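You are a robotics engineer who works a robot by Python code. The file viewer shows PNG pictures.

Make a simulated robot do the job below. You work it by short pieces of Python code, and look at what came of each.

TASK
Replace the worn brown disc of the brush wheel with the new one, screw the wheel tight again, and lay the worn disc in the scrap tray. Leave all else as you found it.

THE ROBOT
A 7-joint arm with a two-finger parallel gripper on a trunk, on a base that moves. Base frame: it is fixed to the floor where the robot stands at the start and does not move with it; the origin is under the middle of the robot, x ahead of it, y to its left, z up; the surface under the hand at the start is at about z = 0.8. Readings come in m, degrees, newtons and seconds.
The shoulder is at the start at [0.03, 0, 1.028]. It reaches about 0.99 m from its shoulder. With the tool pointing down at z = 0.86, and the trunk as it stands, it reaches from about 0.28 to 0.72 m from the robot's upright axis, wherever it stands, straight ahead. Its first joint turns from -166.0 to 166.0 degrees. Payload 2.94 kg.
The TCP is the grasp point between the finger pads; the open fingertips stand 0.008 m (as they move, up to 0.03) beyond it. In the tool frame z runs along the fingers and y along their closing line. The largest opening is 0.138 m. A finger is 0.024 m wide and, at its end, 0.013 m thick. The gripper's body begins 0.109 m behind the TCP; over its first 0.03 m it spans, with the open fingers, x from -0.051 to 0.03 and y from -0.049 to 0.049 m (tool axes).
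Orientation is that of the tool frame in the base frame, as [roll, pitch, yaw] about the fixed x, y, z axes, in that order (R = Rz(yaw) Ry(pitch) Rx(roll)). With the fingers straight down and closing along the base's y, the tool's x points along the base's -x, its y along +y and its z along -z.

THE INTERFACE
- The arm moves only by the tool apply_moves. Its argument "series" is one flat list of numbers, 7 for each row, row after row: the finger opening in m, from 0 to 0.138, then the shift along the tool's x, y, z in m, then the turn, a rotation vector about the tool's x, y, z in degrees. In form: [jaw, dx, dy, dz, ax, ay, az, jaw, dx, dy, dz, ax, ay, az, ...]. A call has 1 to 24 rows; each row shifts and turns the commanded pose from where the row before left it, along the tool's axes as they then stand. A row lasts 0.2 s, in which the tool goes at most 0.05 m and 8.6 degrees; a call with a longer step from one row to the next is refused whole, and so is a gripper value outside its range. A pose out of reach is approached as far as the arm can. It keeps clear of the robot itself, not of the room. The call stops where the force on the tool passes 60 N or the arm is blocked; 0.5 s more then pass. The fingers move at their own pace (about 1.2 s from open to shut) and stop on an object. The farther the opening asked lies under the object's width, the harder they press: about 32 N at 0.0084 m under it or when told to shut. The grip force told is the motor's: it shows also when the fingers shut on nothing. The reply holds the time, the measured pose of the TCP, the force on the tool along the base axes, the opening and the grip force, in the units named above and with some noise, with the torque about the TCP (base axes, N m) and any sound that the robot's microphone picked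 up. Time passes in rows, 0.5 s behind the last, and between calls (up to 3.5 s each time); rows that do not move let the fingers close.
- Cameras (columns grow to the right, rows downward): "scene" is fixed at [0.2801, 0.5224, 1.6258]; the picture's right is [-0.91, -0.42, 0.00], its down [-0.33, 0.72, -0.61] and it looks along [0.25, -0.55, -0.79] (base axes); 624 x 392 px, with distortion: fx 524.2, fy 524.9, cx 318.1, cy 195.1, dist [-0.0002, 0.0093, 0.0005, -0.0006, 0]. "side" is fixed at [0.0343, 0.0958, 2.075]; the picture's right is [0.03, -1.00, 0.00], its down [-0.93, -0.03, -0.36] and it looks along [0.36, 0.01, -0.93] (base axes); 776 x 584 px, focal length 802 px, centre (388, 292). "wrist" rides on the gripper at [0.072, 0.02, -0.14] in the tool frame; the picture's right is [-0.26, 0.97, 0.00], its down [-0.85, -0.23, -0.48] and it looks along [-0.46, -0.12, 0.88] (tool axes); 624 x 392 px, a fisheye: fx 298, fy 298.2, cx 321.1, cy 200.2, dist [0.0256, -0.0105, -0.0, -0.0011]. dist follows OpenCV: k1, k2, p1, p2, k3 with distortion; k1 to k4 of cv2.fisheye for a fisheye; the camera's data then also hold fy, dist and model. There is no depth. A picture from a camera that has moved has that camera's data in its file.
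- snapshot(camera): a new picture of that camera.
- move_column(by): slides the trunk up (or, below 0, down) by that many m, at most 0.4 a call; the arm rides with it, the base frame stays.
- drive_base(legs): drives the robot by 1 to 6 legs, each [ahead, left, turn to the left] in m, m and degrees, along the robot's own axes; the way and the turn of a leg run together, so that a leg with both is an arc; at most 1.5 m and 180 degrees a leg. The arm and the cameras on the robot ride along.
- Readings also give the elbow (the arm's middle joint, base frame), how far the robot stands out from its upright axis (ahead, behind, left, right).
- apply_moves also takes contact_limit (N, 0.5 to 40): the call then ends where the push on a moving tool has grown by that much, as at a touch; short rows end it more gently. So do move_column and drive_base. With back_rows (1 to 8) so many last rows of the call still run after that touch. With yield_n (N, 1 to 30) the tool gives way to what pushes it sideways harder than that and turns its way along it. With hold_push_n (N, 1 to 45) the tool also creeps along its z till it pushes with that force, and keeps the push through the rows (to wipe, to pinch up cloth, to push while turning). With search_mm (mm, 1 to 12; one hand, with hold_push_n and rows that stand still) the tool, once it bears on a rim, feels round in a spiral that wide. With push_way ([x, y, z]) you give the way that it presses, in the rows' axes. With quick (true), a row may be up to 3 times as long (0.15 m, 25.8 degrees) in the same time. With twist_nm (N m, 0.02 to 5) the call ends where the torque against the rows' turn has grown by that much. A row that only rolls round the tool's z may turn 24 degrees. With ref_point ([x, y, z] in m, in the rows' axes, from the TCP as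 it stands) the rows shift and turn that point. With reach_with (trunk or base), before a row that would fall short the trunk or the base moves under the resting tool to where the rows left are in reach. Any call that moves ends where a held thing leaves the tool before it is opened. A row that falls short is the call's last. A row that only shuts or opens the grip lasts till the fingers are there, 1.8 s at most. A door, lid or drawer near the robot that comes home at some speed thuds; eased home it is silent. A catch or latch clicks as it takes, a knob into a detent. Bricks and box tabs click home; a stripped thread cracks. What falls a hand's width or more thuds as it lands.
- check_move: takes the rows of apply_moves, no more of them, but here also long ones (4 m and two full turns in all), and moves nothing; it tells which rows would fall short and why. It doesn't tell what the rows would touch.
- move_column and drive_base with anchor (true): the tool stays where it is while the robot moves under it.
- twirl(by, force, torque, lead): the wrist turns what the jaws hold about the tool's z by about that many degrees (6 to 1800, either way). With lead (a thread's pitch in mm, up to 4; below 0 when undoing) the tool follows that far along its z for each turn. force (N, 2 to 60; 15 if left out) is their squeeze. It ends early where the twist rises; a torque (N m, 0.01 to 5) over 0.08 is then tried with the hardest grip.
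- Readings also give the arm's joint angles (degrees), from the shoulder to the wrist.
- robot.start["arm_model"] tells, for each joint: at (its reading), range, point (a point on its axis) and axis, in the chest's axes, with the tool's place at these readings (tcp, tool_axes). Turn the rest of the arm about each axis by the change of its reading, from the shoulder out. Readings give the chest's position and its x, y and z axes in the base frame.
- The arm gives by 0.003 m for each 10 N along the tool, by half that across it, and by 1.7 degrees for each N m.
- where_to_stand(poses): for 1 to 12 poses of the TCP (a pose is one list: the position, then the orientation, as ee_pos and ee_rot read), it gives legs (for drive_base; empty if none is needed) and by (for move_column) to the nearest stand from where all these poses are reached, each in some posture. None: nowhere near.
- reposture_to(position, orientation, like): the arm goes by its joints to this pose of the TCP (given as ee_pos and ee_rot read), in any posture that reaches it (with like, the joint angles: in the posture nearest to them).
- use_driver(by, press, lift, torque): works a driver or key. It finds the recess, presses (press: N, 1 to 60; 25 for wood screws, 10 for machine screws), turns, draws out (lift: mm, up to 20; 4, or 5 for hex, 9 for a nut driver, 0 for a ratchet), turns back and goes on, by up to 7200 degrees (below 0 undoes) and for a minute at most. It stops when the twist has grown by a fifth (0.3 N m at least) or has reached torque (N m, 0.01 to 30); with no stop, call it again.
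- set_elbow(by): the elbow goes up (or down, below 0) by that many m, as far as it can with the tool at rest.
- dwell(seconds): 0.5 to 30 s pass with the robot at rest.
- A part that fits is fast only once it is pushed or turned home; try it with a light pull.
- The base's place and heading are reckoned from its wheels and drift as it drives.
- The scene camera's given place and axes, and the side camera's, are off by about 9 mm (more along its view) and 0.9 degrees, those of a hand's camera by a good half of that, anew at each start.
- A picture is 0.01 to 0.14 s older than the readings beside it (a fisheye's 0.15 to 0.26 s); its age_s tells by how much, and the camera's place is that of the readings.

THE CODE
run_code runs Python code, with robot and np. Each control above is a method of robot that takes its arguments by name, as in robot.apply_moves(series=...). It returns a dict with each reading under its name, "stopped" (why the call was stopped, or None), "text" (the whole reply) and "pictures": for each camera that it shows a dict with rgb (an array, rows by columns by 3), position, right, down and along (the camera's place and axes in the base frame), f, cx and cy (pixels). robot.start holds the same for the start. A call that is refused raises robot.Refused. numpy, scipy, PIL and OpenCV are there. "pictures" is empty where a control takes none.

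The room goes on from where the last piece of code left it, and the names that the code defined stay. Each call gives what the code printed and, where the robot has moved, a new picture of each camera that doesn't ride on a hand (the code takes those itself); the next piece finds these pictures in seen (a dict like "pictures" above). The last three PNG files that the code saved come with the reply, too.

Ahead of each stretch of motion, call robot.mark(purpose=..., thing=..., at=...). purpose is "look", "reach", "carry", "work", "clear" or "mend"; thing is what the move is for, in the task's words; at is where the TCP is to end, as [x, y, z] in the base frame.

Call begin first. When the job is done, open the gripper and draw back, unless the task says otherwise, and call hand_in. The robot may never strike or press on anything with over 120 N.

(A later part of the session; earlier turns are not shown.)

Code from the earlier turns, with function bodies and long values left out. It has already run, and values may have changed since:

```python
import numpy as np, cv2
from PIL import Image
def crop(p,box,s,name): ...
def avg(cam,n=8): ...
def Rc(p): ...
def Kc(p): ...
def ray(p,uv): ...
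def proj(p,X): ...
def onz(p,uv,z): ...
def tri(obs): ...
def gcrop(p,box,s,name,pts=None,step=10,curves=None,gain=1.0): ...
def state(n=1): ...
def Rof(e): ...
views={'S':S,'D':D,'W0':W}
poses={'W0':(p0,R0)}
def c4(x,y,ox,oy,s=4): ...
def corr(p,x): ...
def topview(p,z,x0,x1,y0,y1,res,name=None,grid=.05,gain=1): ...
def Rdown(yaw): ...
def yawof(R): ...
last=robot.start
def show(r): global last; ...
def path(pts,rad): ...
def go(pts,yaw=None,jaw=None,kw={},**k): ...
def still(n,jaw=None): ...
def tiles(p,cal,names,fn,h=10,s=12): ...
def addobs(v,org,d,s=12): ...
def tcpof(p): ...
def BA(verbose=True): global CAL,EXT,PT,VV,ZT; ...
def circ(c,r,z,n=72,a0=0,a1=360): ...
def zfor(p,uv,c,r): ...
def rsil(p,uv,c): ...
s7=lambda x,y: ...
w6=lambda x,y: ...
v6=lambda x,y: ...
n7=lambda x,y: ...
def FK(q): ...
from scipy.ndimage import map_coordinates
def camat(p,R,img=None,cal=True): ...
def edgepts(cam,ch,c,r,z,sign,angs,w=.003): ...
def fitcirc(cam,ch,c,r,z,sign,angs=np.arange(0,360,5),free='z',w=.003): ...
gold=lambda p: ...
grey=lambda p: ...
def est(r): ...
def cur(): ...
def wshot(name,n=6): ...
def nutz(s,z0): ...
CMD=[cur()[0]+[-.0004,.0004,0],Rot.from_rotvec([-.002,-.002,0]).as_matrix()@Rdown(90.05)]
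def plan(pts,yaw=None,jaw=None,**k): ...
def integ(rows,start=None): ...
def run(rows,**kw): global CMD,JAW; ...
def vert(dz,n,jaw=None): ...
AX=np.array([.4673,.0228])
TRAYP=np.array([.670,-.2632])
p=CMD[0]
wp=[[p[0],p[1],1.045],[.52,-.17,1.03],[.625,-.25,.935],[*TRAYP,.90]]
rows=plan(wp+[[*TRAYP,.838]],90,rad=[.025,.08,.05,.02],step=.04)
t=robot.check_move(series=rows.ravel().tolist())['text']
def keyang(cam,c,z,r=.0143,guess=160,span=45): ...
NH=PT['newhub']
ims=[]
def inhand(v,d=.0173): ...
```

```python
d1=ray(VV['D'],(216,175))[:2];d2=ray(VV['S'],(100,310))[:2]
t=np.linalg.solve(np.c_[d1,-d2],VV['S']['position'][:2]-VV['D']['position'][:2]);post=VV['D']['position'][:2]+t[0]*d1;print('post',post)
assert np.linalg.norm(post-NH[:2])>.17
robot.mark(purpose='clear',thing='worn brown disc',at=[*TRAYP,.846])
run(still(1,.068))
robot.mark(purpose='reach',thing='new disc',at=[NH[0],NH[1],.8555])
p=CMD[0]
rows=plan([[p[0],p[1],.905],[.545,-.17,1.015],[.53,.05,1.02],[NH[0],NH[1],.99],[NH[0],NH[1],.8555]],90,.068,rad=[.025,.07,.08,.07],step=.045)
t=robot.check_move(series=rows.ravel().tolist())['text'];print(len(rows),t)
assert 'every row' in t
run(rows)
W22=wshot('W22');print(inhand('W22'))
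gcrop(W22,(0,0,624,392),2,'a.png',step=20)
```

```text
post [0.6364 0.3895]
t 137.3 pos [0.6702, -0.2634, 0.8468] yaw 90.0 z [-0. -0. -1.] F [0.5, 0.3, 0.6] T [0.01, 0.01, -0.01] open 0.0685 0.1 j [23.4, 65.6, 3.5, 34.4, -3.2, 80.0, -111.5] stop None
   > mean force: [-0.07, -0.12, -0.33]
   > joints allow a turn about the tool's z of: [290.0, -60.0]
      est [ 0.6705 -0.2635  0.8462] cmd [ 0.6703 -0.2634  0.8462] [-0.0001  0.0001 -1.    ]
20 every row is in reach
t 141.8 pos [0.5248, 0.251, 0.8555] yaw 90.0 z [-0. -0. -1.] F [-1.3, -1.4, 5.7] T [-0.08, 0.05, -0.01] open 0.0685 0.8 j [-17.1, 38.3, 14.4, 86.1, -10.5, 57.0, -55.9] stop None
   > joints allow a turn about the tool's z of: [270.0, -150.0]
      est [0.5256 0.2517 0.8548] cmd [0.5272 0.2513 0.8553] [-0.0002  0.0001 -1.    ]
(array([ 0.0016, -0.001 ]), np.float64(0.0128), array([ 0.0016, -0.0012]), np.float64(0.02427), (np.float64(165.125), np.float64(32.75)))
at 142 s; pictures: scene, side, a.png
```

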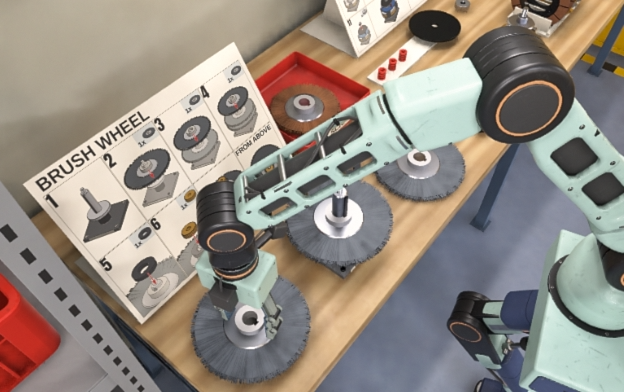

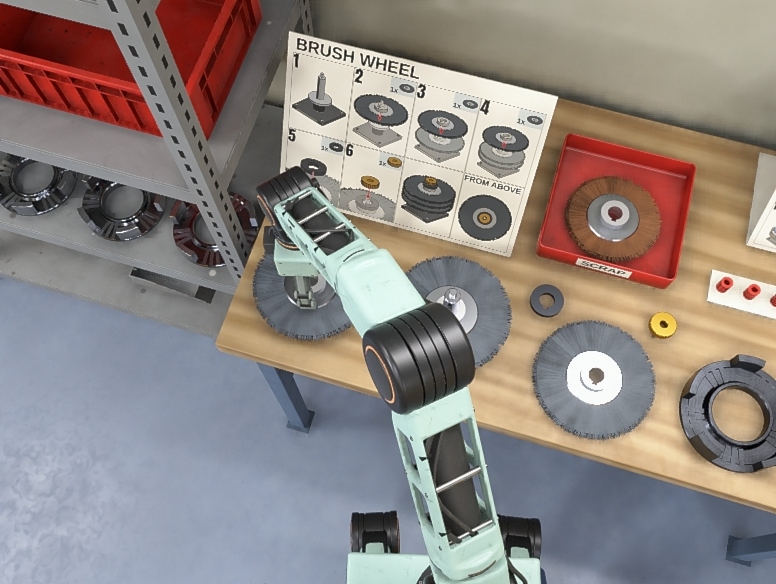

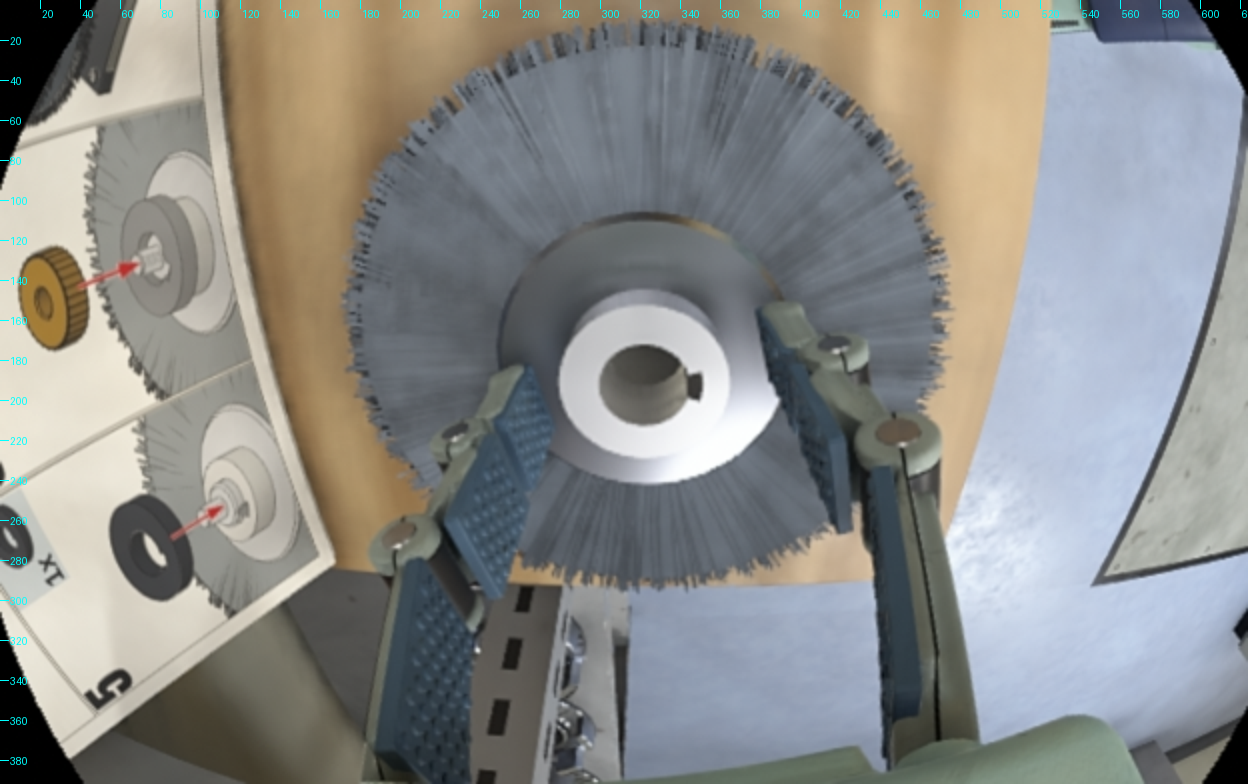

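```python
p=CMD[0]
rows=plan([p+[.0008,-.0014,.003]],None,.062)
run(np.vstack([rows,still(1,.038)]))
W23=wshot('W23');print(inhand('W23'))
gcrop(np.hstack([views[v]['rgb'][115:245,255:395] for v in ('W21','W23')]),(0,0,280,130),5,'a.png',gain=1.2,step=0)
```

```text
t 142.9 pos [0.5269, 0.25, 0.8571] yaw 90.0 z [-0.      0.0017 -1.    ] F [0.3, 0.7, 2.0] T [0.01, 0.09, 0.01] open 0.0475 31.1 j [-16.9, 38.1, 14.4, 86.0, -10.4, 57.2, -56.2] stop None
   > joints allow a turn about the tool's z of: [270.0, -140.0]
      est [0.5271 0.2504 0.8568] cmd [0.528  0.2499 0.8583] [-0.0002  0.0001 -1.    ]
(array([ 0.0001, -0.0004]), np.float64(0.01265), array([ 0.0001, -0.0006]), np.float64(0.02406), (np.float64(165.125), np.float64(32.25)))
at 143 s; pictures: scene, side, a.png
```

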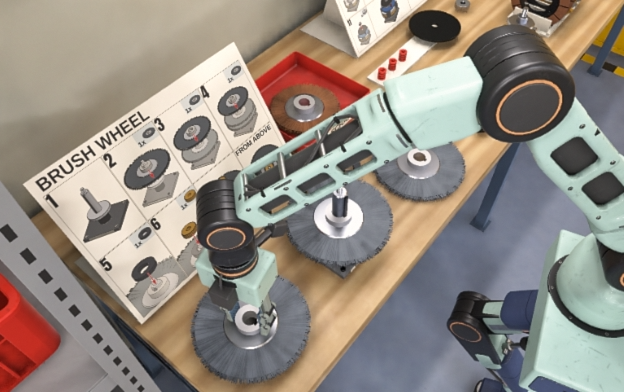

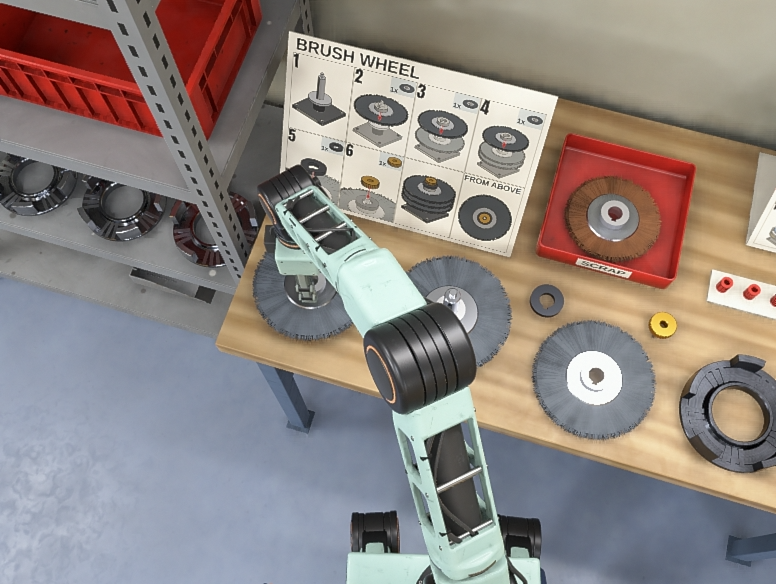

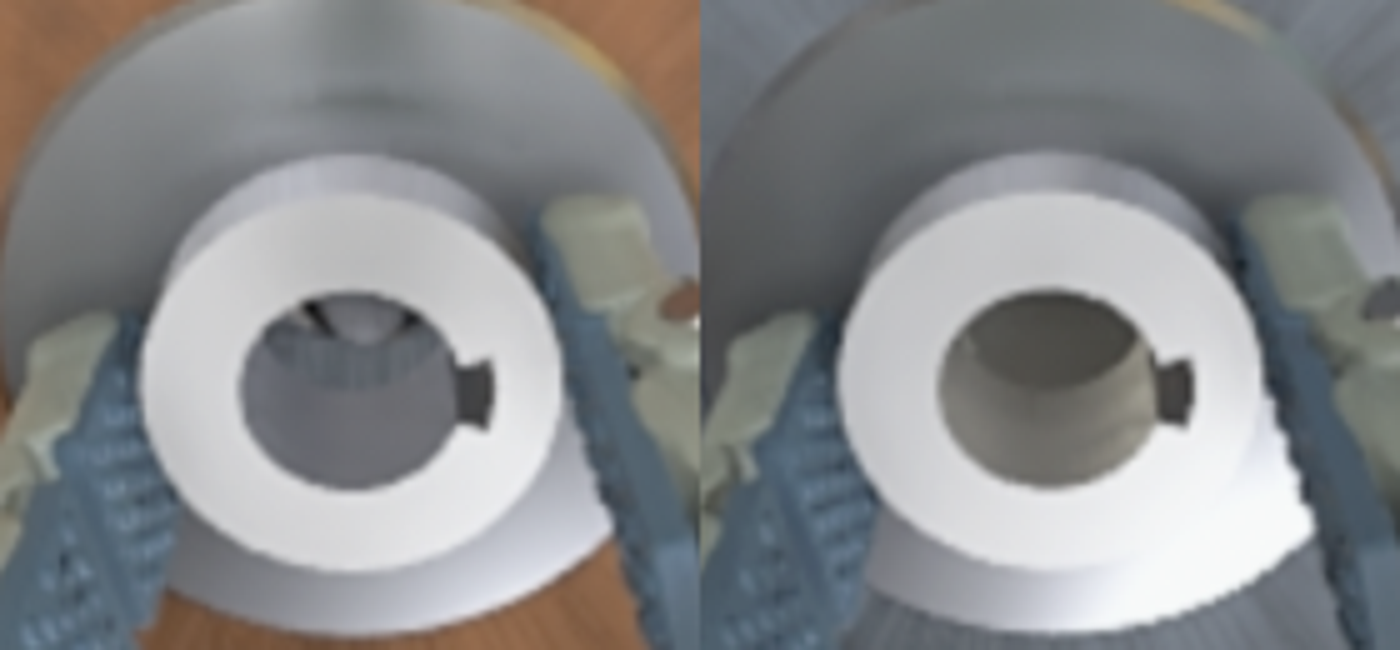

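```python
robot.mark(purpose='carry',thing='new disc',at=[*AX,.9255])
p=CMD[0];T=AX+[0,.0002]
go([[p[0],p[1],1.035],[*T,1.035],[*T,.992]],90.2,rad=[.07,.025],step=.04)
W24=wshot('W24');print(inhand('W24'))
S24=avg('scene')
gcrop(np.hstack([views[v]['rgb'][160:225,290:360] for v in ('W17','W21','W24')]),(0,0,210,65),7,'a.png',gain=1.2,step=5)
gcrop(S24,(270,120,410,290),6,'b.png',gain=1.)
```

```text
t 145.9 pos [0.468, 0.0209, 0.9924] yaw 90.0 z [-0.      0.0017 -1.    ] F [0.5, -0.4, -3.1] T [-0.04, 0.02, 0.02] open 0.0475 30.8 j [6.3, 11.6, 10.4, 102.3, -2.2, 66.3, -85.4] stop None
   > joints allow a turn about the tool's z of: [260.0, -90.0]
      est [0.4683 0.0213 0.9918] cmd [0.4677 0.0224 0.9919] [ 0.      0.0003 -1.    ]
(array([ 0.0001, -0.0005]), np.float64(0.01267), array([ 0.0001, -0.0006]), np.float64(0.02408), (np.float64(165.375), np.float64(32.25)))
at 146 s; pictures: scene, side, a.png, b.png
```

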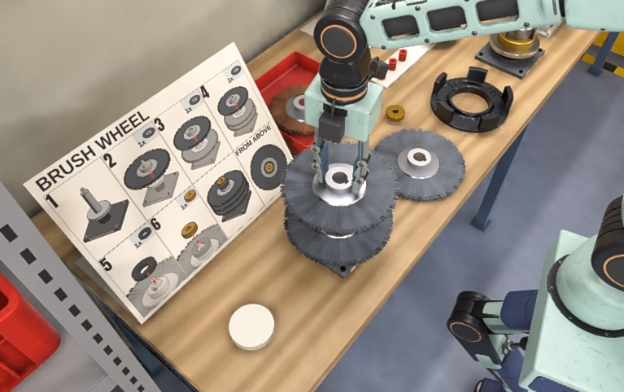

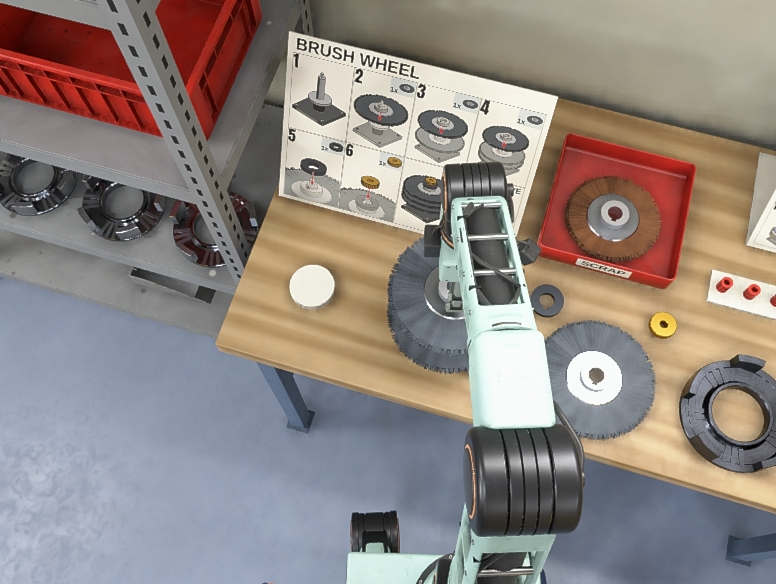

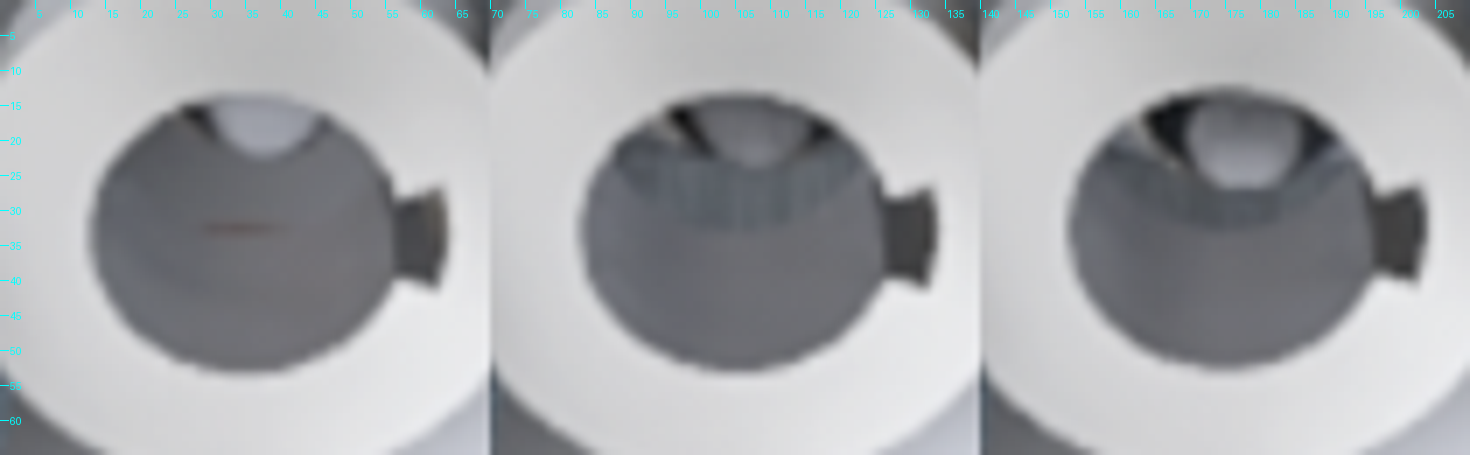

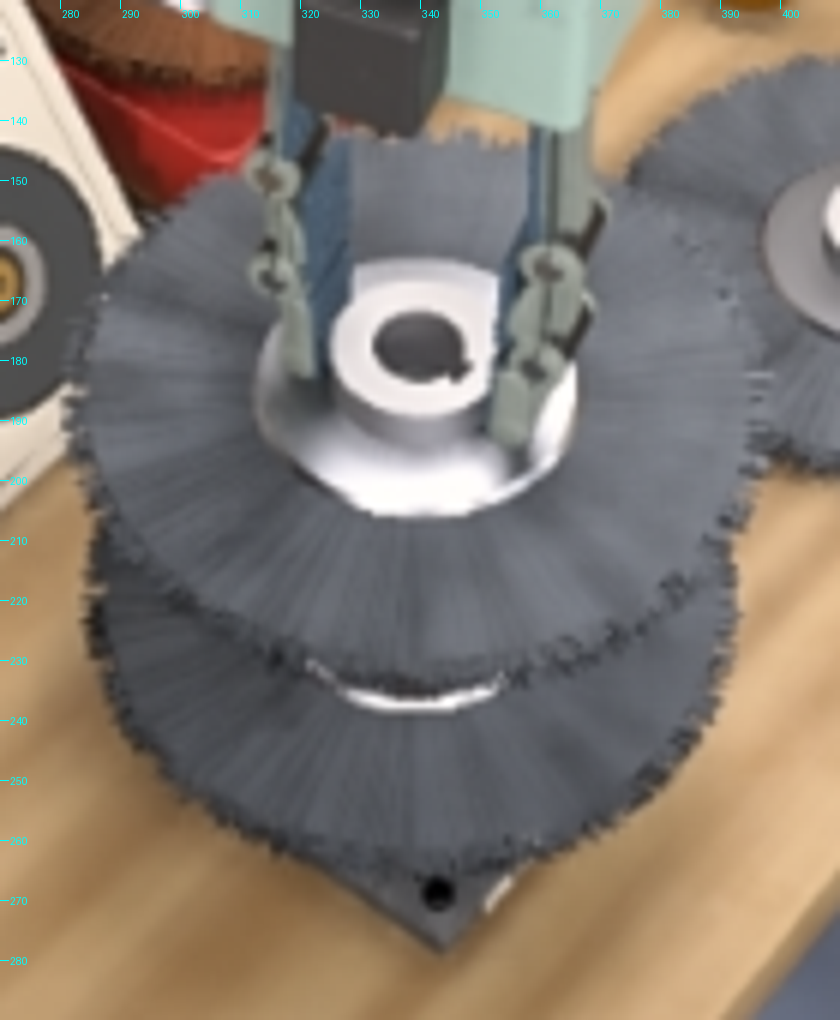

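```python
def stud(v,z=.9535,angs=np.arange(10,140,5)):
    cam=corr(views[v],CAL['W']);f=fitcirc(cam,grey(cam),AX,.005,z,0,angs,free='n',w=.0015);return f
ims=[]
for v in ['W12','W16','W20','W17','W21','W24']:
    p=poses[v][0];cam=corr(views[v],CAL['W'])
    a=topview(cam,.9535,p[0]-.012,p[0]+.012,p[1]-.012,p[1]+.012,.0001).copy();cv2.circle(a,(120,120),50,(255,0,0),1);ims.append(a)
    print(v,p)
Image.fromarray(np.hstack(ims)).save('a.png')
```

```text
W12 [0.4678 0.0218 0.9637]
W16 [0.4672 0.0228 0.9515]
W20 [0.4674 0.0221 0.926 ]
W17 [0.4685 0.0219 1.001 ]
W21 [0.4682 0.023  0.9961]
W24 [0.4683 0.0213 0.9918]
at 146 s; pictures: a.png
```

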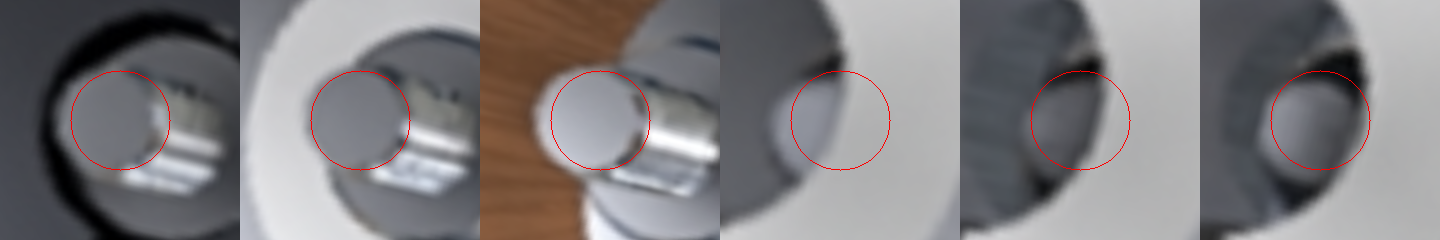

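```python
rows=vert(-.072,15);rows[0,1:4]+=CMD[1].T@[-.0011,.0006,0]
r=run(rows,contact_limit=9)
W25=wshot('W25');S25=avg('scene')
gcrop(np.hstack([views[v]['rgb'][115:265,255:395] for v in ('W20','W25')]),(0,0,280,150),5,'a.png',gain=1.2,step=0)
gcrop(S25,(270,120,410,290),6,'b.png',gain=1.)
```

```text
t 149.6 pos [0.467, 0.024, 0.9254] yaw 90.0 z [-0. -0. -1.] F [0.7, 0.1, -2.4] T [-0.03, 0.02, 0.01] open 0.0475 31.2 j [5.8, 15.7, 10.3, 108.6, -3.3, 56.0, -84.2] stop stopped in row 15: the force on the tool changed by as much as was asked; the commanded pose now lies on the row's line, as far along as the tool got
   > joints allow a turn about the tool's z of: [270.0, -140.0]
   > stopped in row 15: the force on the tool changed by as much as was asked; the commanded pose now lies on the row's line, as far along as the tool got
      est [0.4673 0.0236 0.9251] cmd [0.4666 0.023  0.9251] [ 0.      0.0003 -1.    ]
at 150 s; pictures: scene, side, a.png, b.png
```

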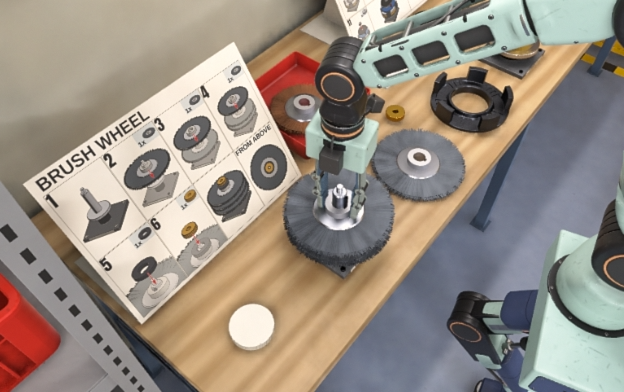

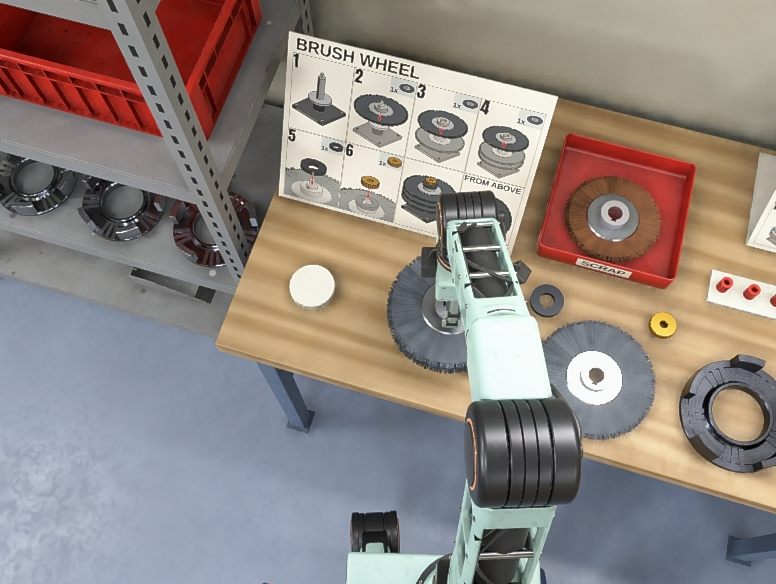

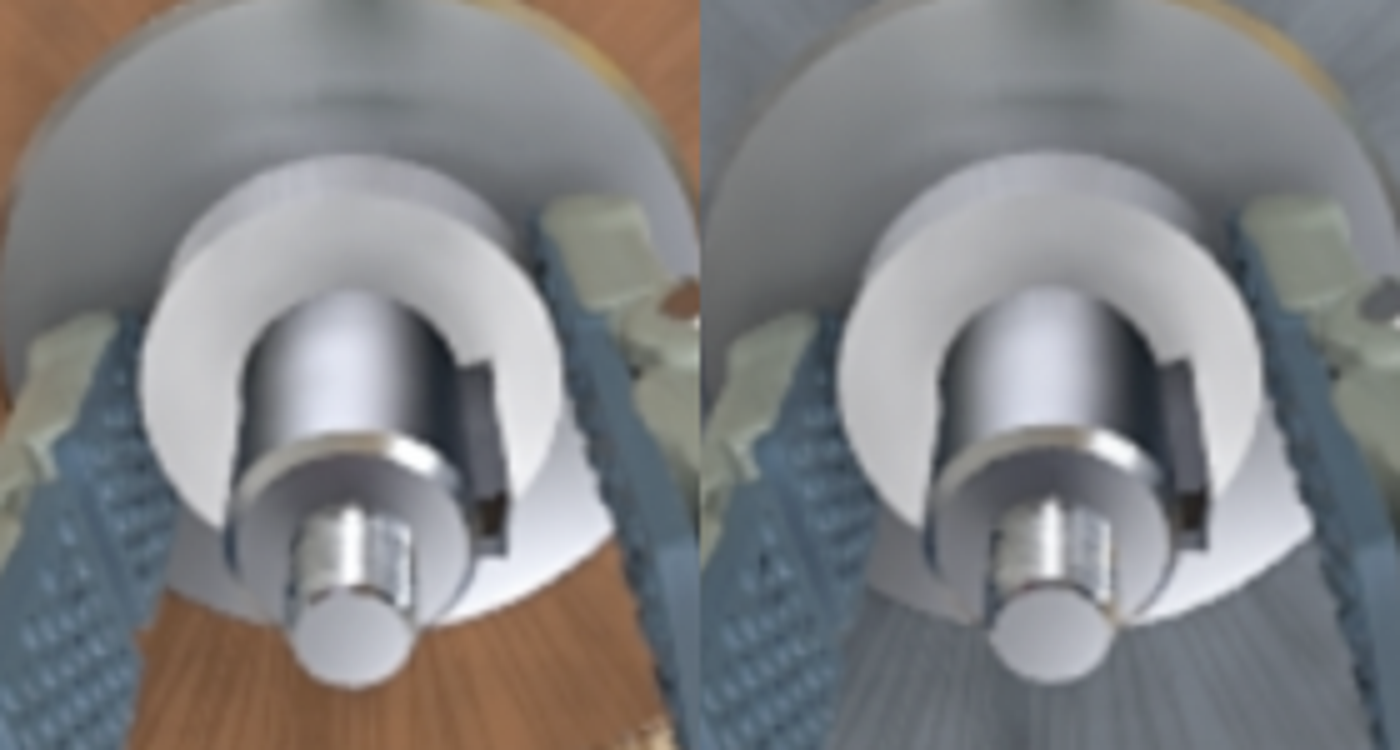

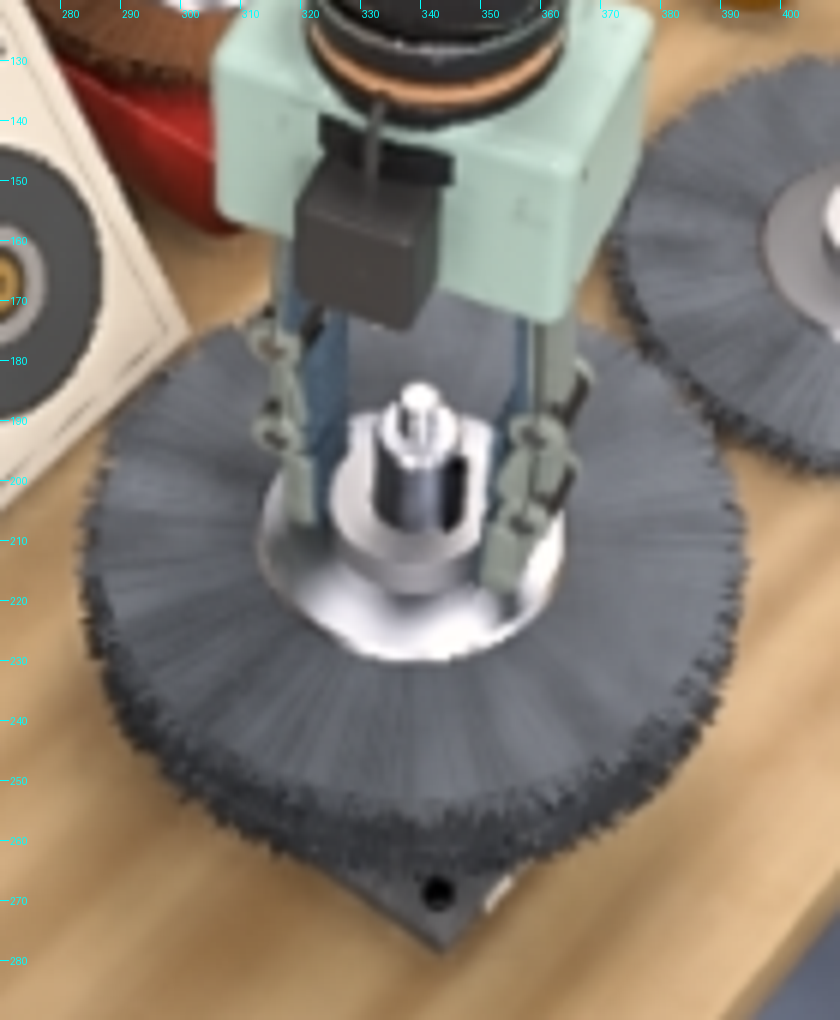

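```python
def soft(rows):
    a=rows[-1].copy();b=a.copy();a[1:]*=.75;b[1:]*=.25;return np.vstack([rows[:-1],a,b])
robot.mark(purpose='clear',thing='new disc',at=[*AX,.9251])
run(still(1,.068))
robot.mark(purpose='reach',thing='top grey disc of the brush wheel',at=[.3831,-.2137,.8425])
p=CMD[0];T=[.3831,-.2137]
run(soft(plan([[p[0],p[1],1.02],[*T,1.01],[*T,.8425]],90,.068,rad=[.025,.07],step=.045)))
W26=wshot('W26');print(inhand('W26'))
gcrop(W26,(0,0,624,392),2,'a.png',step=20)
```

```text
t 150.6 pos [0.4671, 0.024, 0.9255] yaw 90.0 z [-0. -0. -1.] F [-0.1, 0.1, 0.0] T [0.01, 0.0, 0.02] open 0.0684 0.1 j [5.8, 15.7, 10.3, 108.6, -3.3, 56.0, -84.2] stop None
   > mean force: [-0.47, -0.22, -0.82]
   > joints allow a turn about the tool's z of: [270.0, -140.0]
      est [0.4673 0.0236 0.9252] cmd [0.4666 0.023  0.9251] [ 0.      0.0003 -1.    ]
t 153.9 pos [0.3848, -0.2115, 0.8429] yaw 90.0 z [-0.0017  0.0017 -1.    ] F [0.7, 0.1, 0.2] T [0.01, 0.0, 0.01] open 0.0684 0.1 j [27.8, 20.0, -3.6, 118.5, 1.9, 41.7, -122.8] stop None
   > joints allow a turn about the tool's z of: [350.0, -110.0]
      est [ 0.384  -0.2116  0.8426] cmd [ 0.3834 -0.213   0.8425] [-0.0004  0.0004 -1.    ]
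(array([ 0.    , -0.0028]), np.float64(0.01244), array([ 0.    , -0.0029]), np.float64(0.02364), (np.float64(165.875), np.float64(32.25)))
at 154 s; pictures: scene, side, a.png
```

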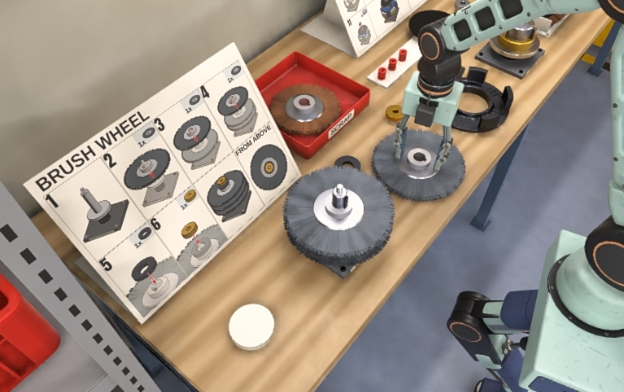

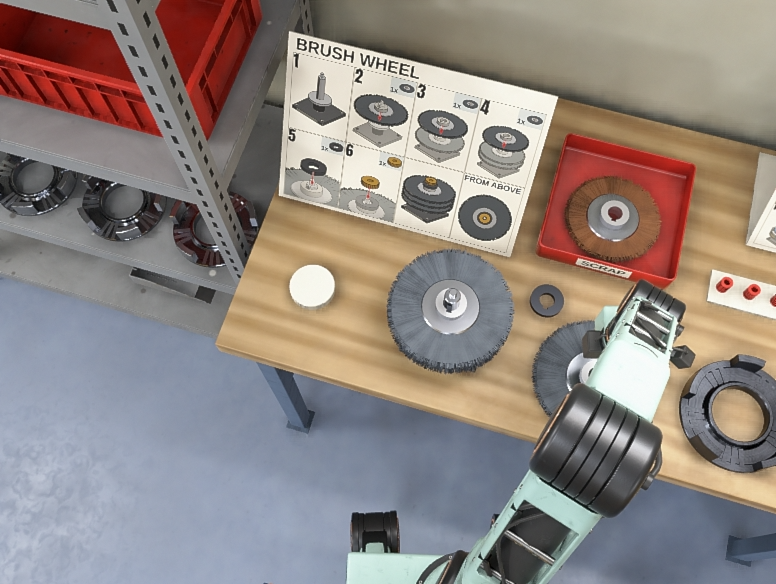

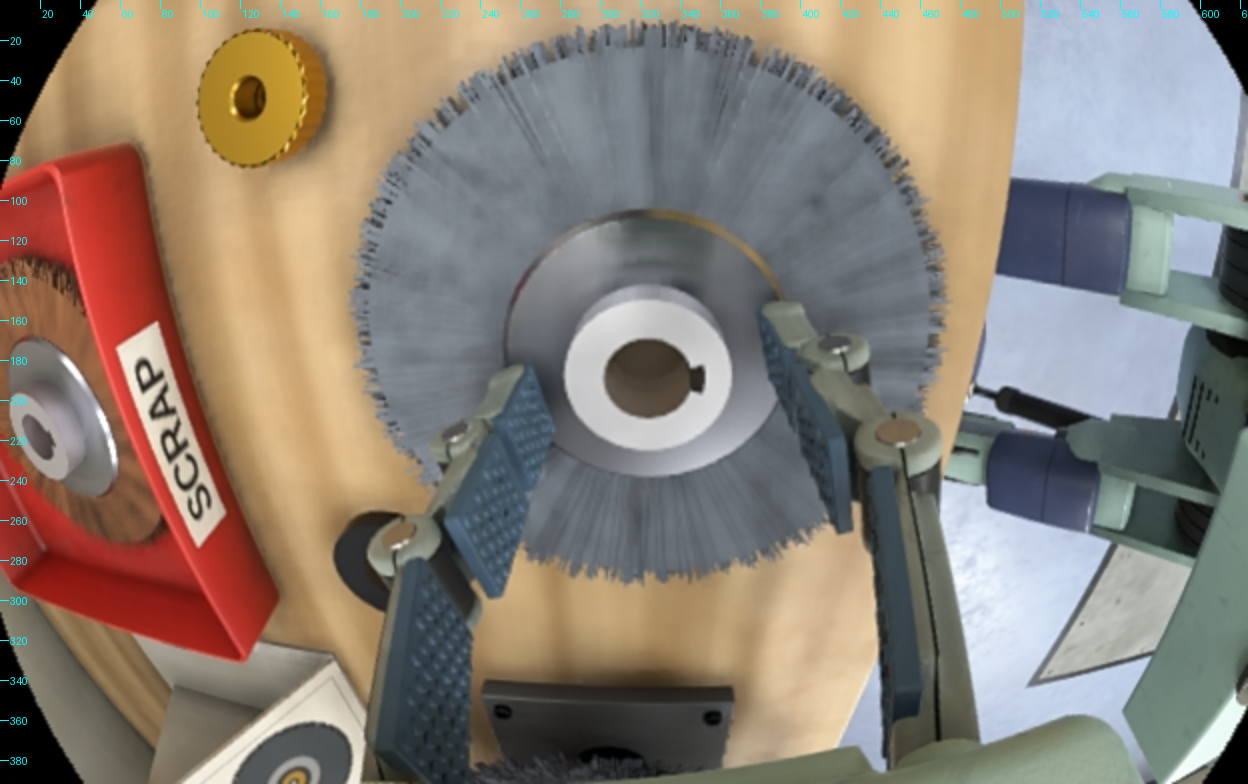

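```python
p=CMD[0]
run(np.vstack([plan([p+[-.0002,-.0018,-.001]],None,.062),still(1,.038)]))
W27=wshot('W27');ih=inhand('W27');print(ih)
assert abs(last['opening']-.0475)<.002 and np.linalg.norm(ih[0])<.002
robot.mark(purpose='carry',thing='top grey disc of the brush wheel',at=[*AX,.9515])
p=CMD[0];T=np.array([.4667,.0227])-ih[0]*.7
run(soft(plan([[p[0],p[1],1.035],[*T,1.035],[*T,.992]],90+165.35-ih[4][0],rad=[.07,.025],step=.04)))
W28=wshot('W28');print(inhand('W28'))
def studview(vs,fn='a.png'):
    ims=[]
    for v in vs:
        p=poses[v][0];cam=corr(views[v],CAL['W'])
        a=topview(cam,.9535,p[0]-.012,p[0]+.012,p[1]-.012,p[1]+.012,.00005).copy();cv2.circle(a,(240-20,240-4),100,(255,0,0),1);ims.append(a)
    Image.fromarray(np.hstack(ims)).save(fn)
studview(['W25','W24','W28'])
```

```text
t 155.0 pos [0.3842, -0.2152, 0.843] yaw 90.2 z [-0.0018  0.0017 -1.    ] F [-0.3, 0.0, -0.7] T [0.03, -0.06, 0.01] open 0.0479 30.2 j [28.1, 20.2, -3.7, 118.3, 2.0, 41.7, -123.2] stop None
   > joints allow a turn about the tool's z of: [350.0, -100.0]
      est [ 0.3835 -0.2148  0.8422] cmd [ 0.3832 -0.2148  0.8415] [-0.0004  0.0004 -1.    ]
(array([-0.0001, -0.0001]), np.float64(0.01257), array([-0.    , -0.0002]), np.float64(0.02392), (np.float64(165.625), np.float64(31.75)))
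t 158.5 pos [0.4675, 0.0237, 0.992] yaw 89.7 z [ 0.0017 -0.     -1.    ] F [1.0, 0.3, -3.7] T [-0.01, -0.01, 0.0] open 0.0479 30.3 j [6.5, 11.4, 11.0, 102.5, -2.4, 66.2, -84.6] stop None
   > joints allow a turn about the tool's z of: [260.0, -90.0]
      est [0.4676 0.0237 0.992 ] cmd [0.4671 0.0231 0.992 ] [ 0.0004 -0.     -1.    ]
(array([-0.    , -0.0001]), np.float64(0.01258), array([-0.    , -0.0002]), np.float64(0.02391), (np.float64(165.625), np.float64(31.75)))
at 158 s; pictures: scene, side, a.png
```

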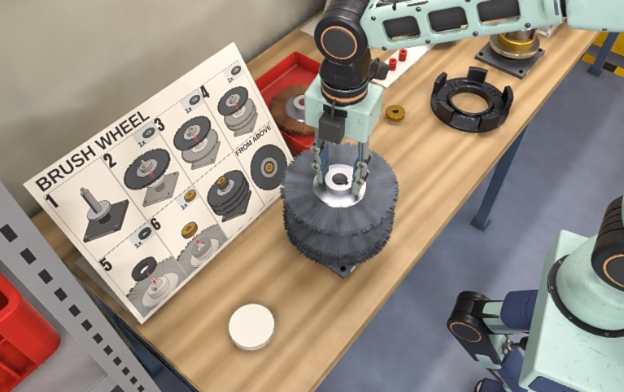

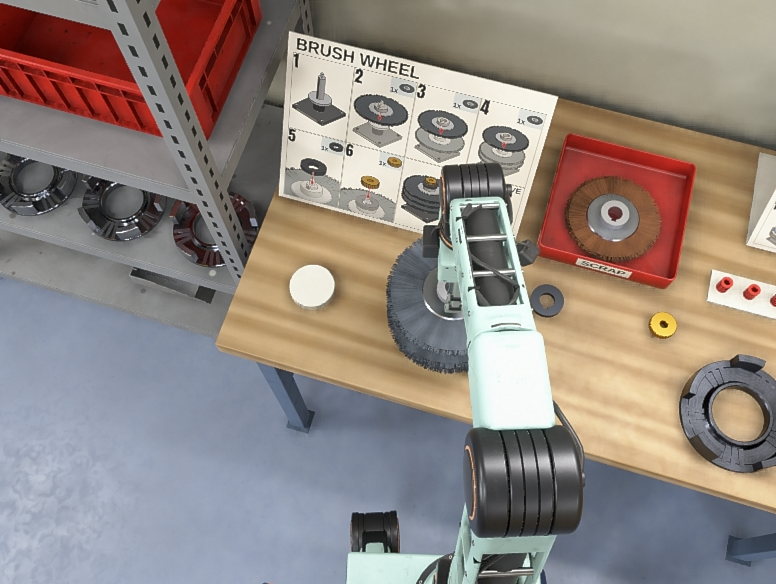

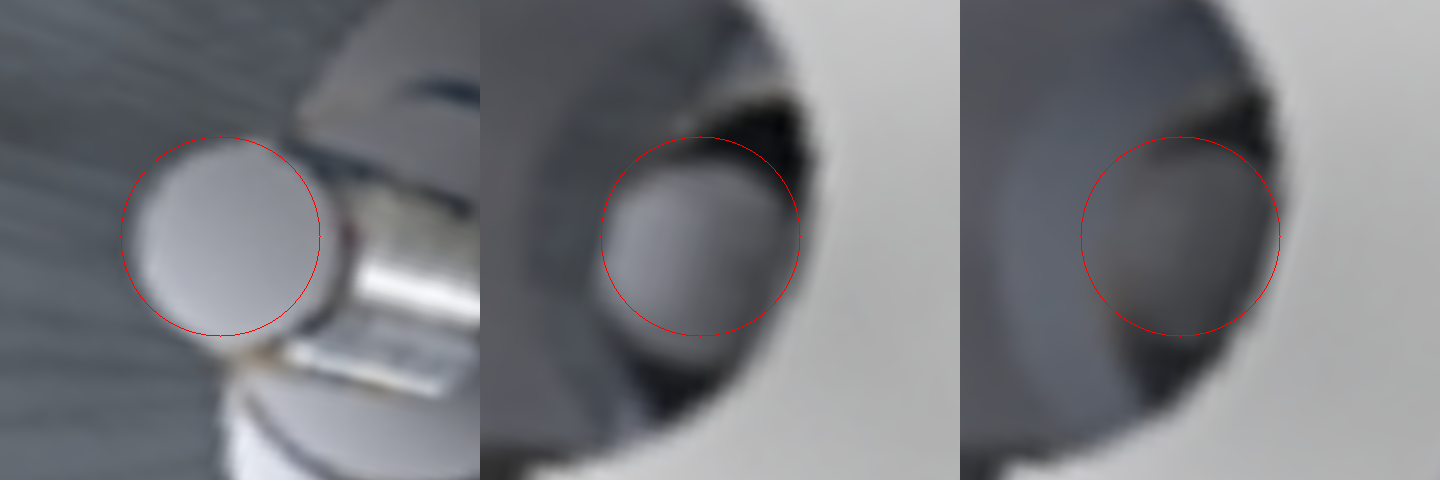

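```python
rows=vert(-.047,10);rows[0,1:4]+=CMD[1].T@[-.0004,-.0004,0]
r=run(rows,contact_limit=9)
W29=wshot('W29');S29=avg('scene')
gcrop(np.hstack([views[v]['rgb'][115:265,255:395] for v in ('W16','W29')]),(0,0,280,150),5,'a.png',gain=1.2,step=0)
```

```text
t 161.2 pos [0.4664, 0.0227, 0.9515] yaw 89.7 z [ 0. -0. -1.] F [-0.2, 0.5, -3.7] T [-0.01, 0.04, 0.01] open 0.0479 30.4 j [6.4, 13.7, 10.8, 106.5, -2.9, 60.1, -84.2] stop stopped in row 10: the force on the tool changed by as much as was asked; the commanded pose now lies on the row's line, as far along as the tool got
   > joints allow a turn about the tool's z of: [270.0, -90.0]
   > stopped in row 10: the force on the tool changed by as much as was asked; the commanded pose now lies on the row's line, as far along as the tool got
      est [0.4666 0.0227 0.9516] cmd [0.4667 0.0227 0.9516] [ 0.0004 -0.     -1.    ]
at 161 s; pictures: scene, side, a.png
```

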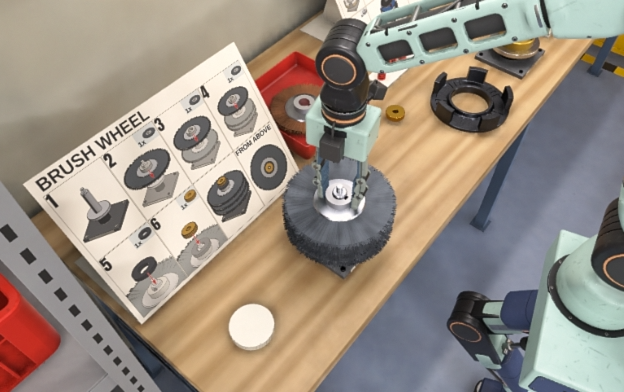

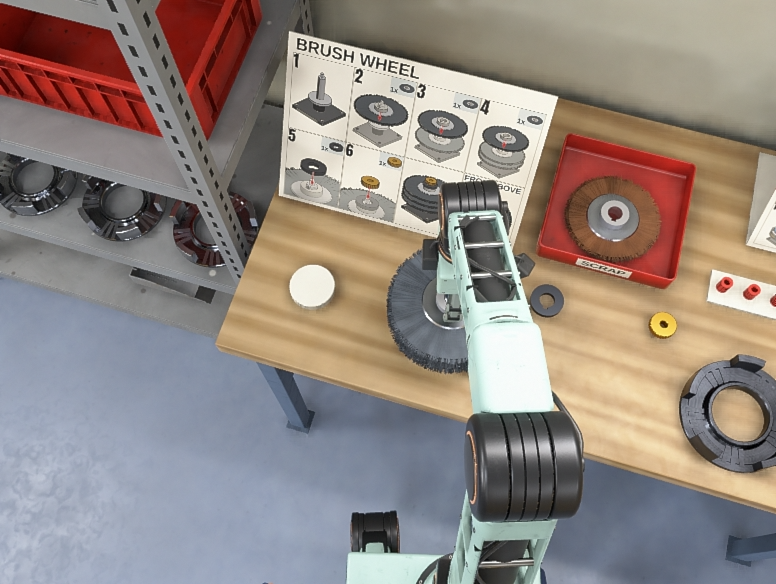

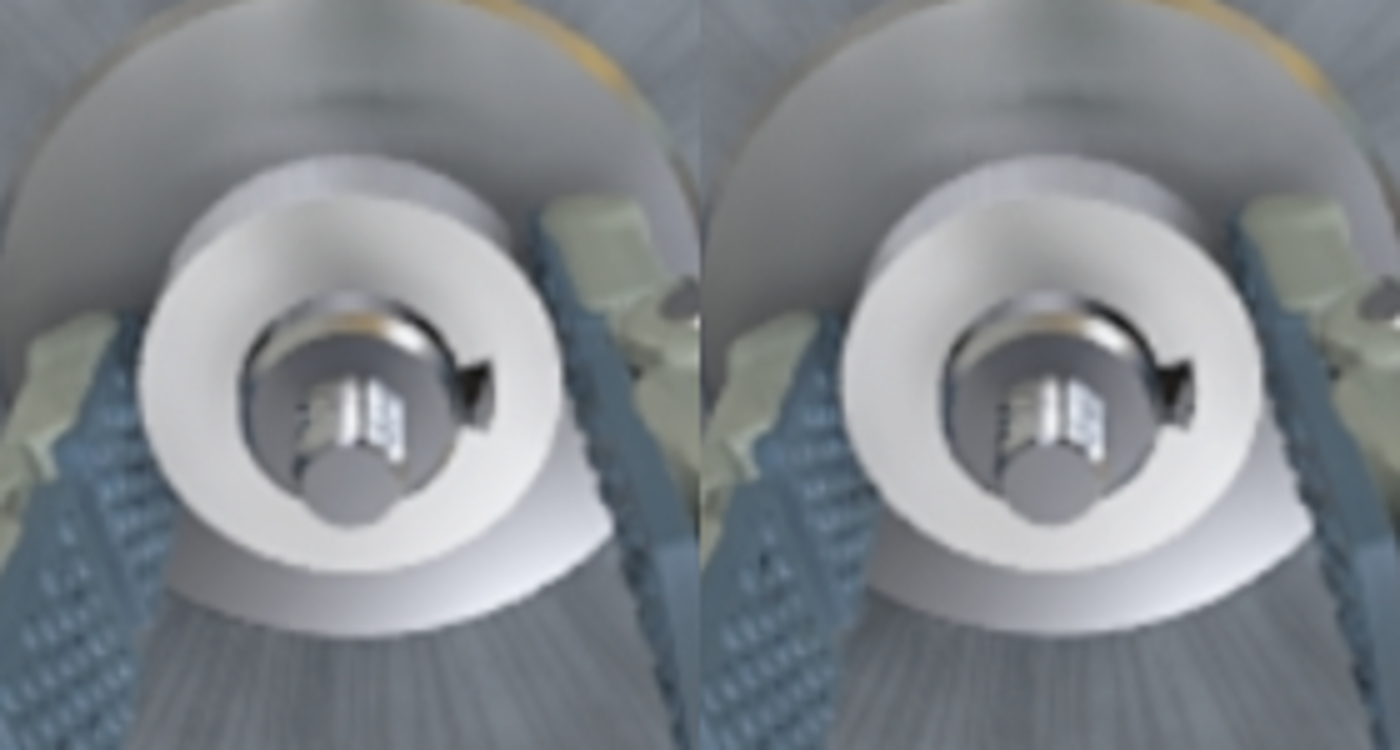

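```python
robot.mark(purpose='clear',thing='top grey disc of the brush wheel',at=[*AX,.9516])
run(still(1,.070))
T=[.5147,-.1454]
robot.mark(purpose='reach',thing='black washer of the brush wheel',at=[*T,.83])
p=CMD[0]
run(soft(plan([[p[0],p[1],1.015],[*T,1.01],[*T,.830]],89.7,.070,rad=[.025,.05],step=.045)))
W30=wshot('W30')
def washhand(v,d=.0202):
    cam=camat(np.zeros(3),Rdown(90),views[v]);ch=cam['rgb'][...,0].astype(float)
    o=fitcirc(cam,ch,[0,0],.028,-d,1,75+np.arange(-80,80,3),free='r',w=.004)
    return o[0],round(o[1],5),o[3]
for v in ['Ww','Ww2','W30']: print(v,washhand(v))
gcrop(np.hstack([views[v]['rgb'][115:265,245:405] for v in ('Ww2','W30')]),(0,0,320,150),4.5,'a.png',gain=1.6,step=0)
```

```text
t 161.9 pos [0.4665, 0.0227, 0.9516] yaw 89.7 z [ 0. -0. -1.] F [0.0, -0.6, 0.1] T [-0.01, 0.01, -0.03] open 0.0702 0.0 j [6.4, 13.7, 10.8, 106.5, -3.0, 60.0, -84.2] stop None
   > mean force: [0.0, 0.0, -0.54]
   > joints allow a turn about the tool's z of: [270.0, -90.0]
      est [0.467  0.0224 0.9517] cmd [0.4667 0.0227 0.9516] [ 0.0004 -0.     -1.    ]
t 164.8 pos [0.515, -0.1462, 0.83] yaw 89.7 z [ 0. -0. -1.] F [-0.1, 0.0, -0.4] T [0.01, -0.04, 0.03] open 0.0702 0.1 j [20.1, 32.8, 4.2, 99.4, -3.1, 47.8, -104.3] stop None
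   > joints allow a turn about the tool's z of: [320.0, -110.0]
      est [ 0.5147 -0.147   0.8299] cmd [ 0.5147 -0.146   0.83  ] [ 0.0002 -0.0001 -1.    ]
Ww (array([0.    , 0.0009]), np.float64(0.02798), np.float64(6.776950623305772e-05))
Ww2 (array([-0.    ,  0.0006]), np.float64(0.02773), np.float64(7.010510170854176e-05))
W30 (array([0.0002, 0.0013]), np.float64(0.02742), np.float64(6.14309393340267e-05))
at 165 s; pictures: scene, side, a.png
```

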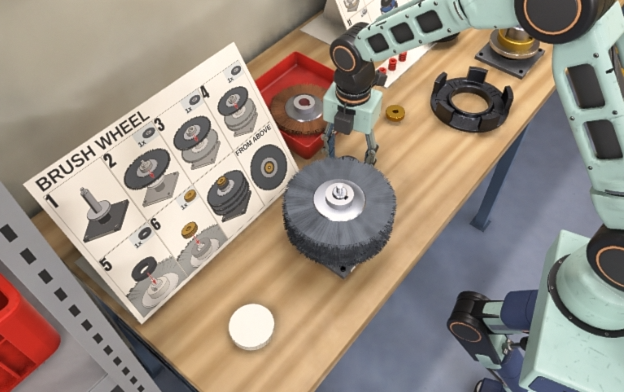

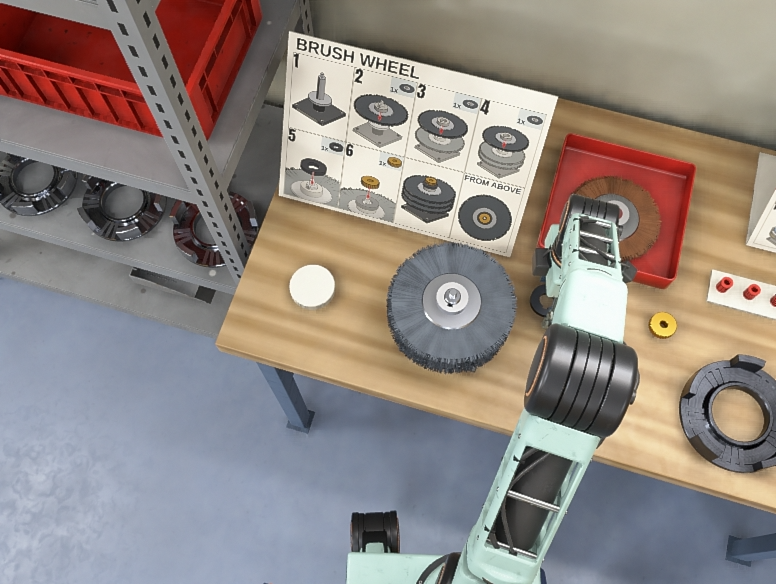

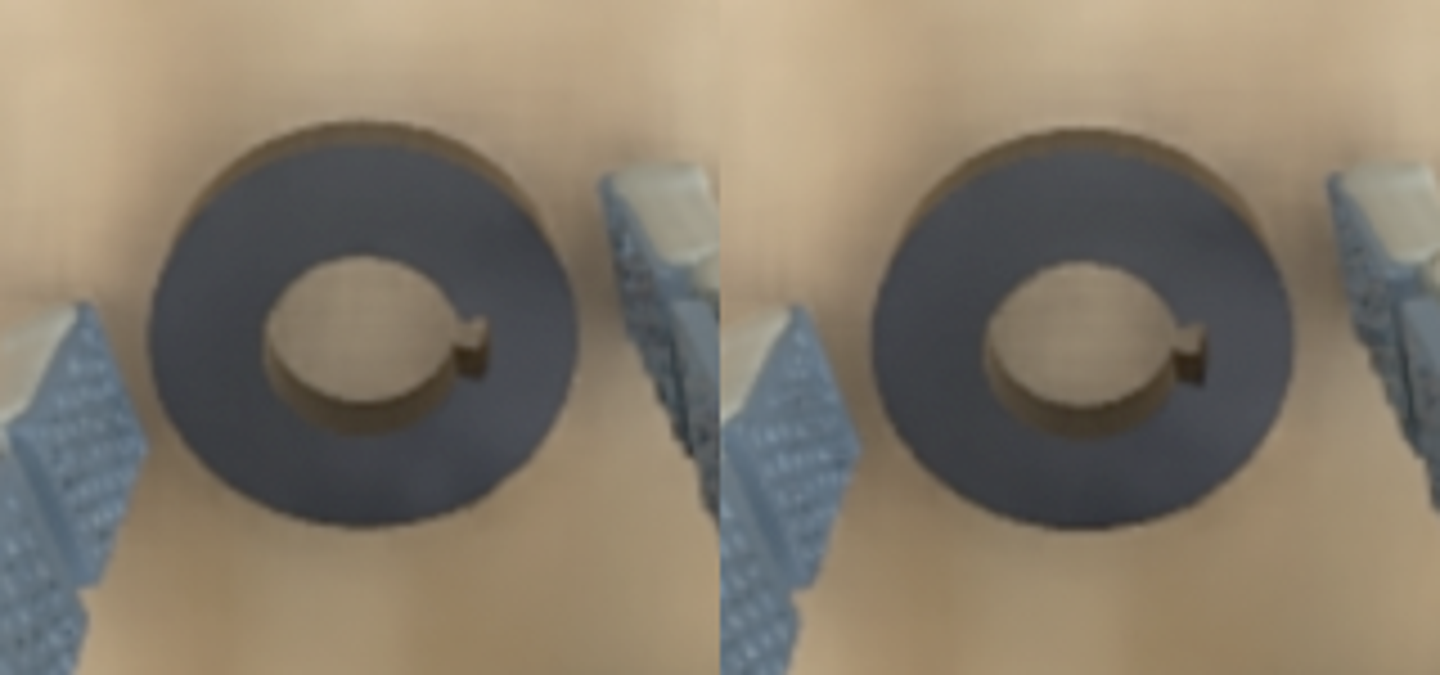

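```python
p=CMD[0]
run(np.vstack([plan([p+[0,.0017,-.001]],None,.066),still(1,.047)]))
W31=wshot('W31');ih=washhand('W31');print(ih)
assert abs(last['opening']-.0556)<.002 and np.linalg.norm(ih[0])<.003
robot.mark(purpose='carry',thing='black washer of the brush wheel',at=[*AX,.9637])
p=CMD[0];T=np.array([.4666,.0226])-ih[0]
run(soft(plan([[p[0],p[1],1.02],[*T,1.02],[*T,.977]],90,rad=[.05,.025],step=.04)))
W32=wshot('W32')
gcrop(np.hstack([views[v]['rgb'][155:225,290:360] for v in ('W12','W13','W32')]),(0,0,210,70),7,'b.png',gain=1.6,step=5)
studview(['W12','W13','W32'])
```

```text
t 165.7 pos [0.5131, -0.1448, 0.8293] yaw 89.7 z [ 0.0017 -0.     -1.    ] F [0.4, 0.0, 0.1] T [-0.01, -0.07, -0.05] open 0.0557 25.6 j [19.8, 32.7, 4.2, 99.8, -3.1, 47.6, -103.9] stop None
   > joints allow a turn about the tool's z of: [320.0, -110.0]
      est [ 0.5133 -0.1444  0.829 ] cmd [ 0.5147 -0.1443  0.829 ] [ 0.0002 -0.0001 -1.    ]
(array([-0.0001, -0.0004]), np.float64(0.02767), np.float64(6.442209536189174e-05))
t 168.6 pos [0.4653, 0.0223, 0.9769] yaw 89.6 z [ 0. -0. -1.] F [-0.1, -0.4, -1.8] T [0.03, 0.02, -0.02] open 0.0557 31.4 j [7.5, 12.0, 11.9, 104.4, -2.8, 63.9, -84.3] stop None
   > joints allow a turn about the tool's z of: [260.0, -90.0]
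      est [0.4654 0.0219 0.9768] cmd [0.4663 0.0227 0.9769] [-0.     -0.0001 -1.    ]
at 169 s; pictures: scene, side, b.png, a.png
```

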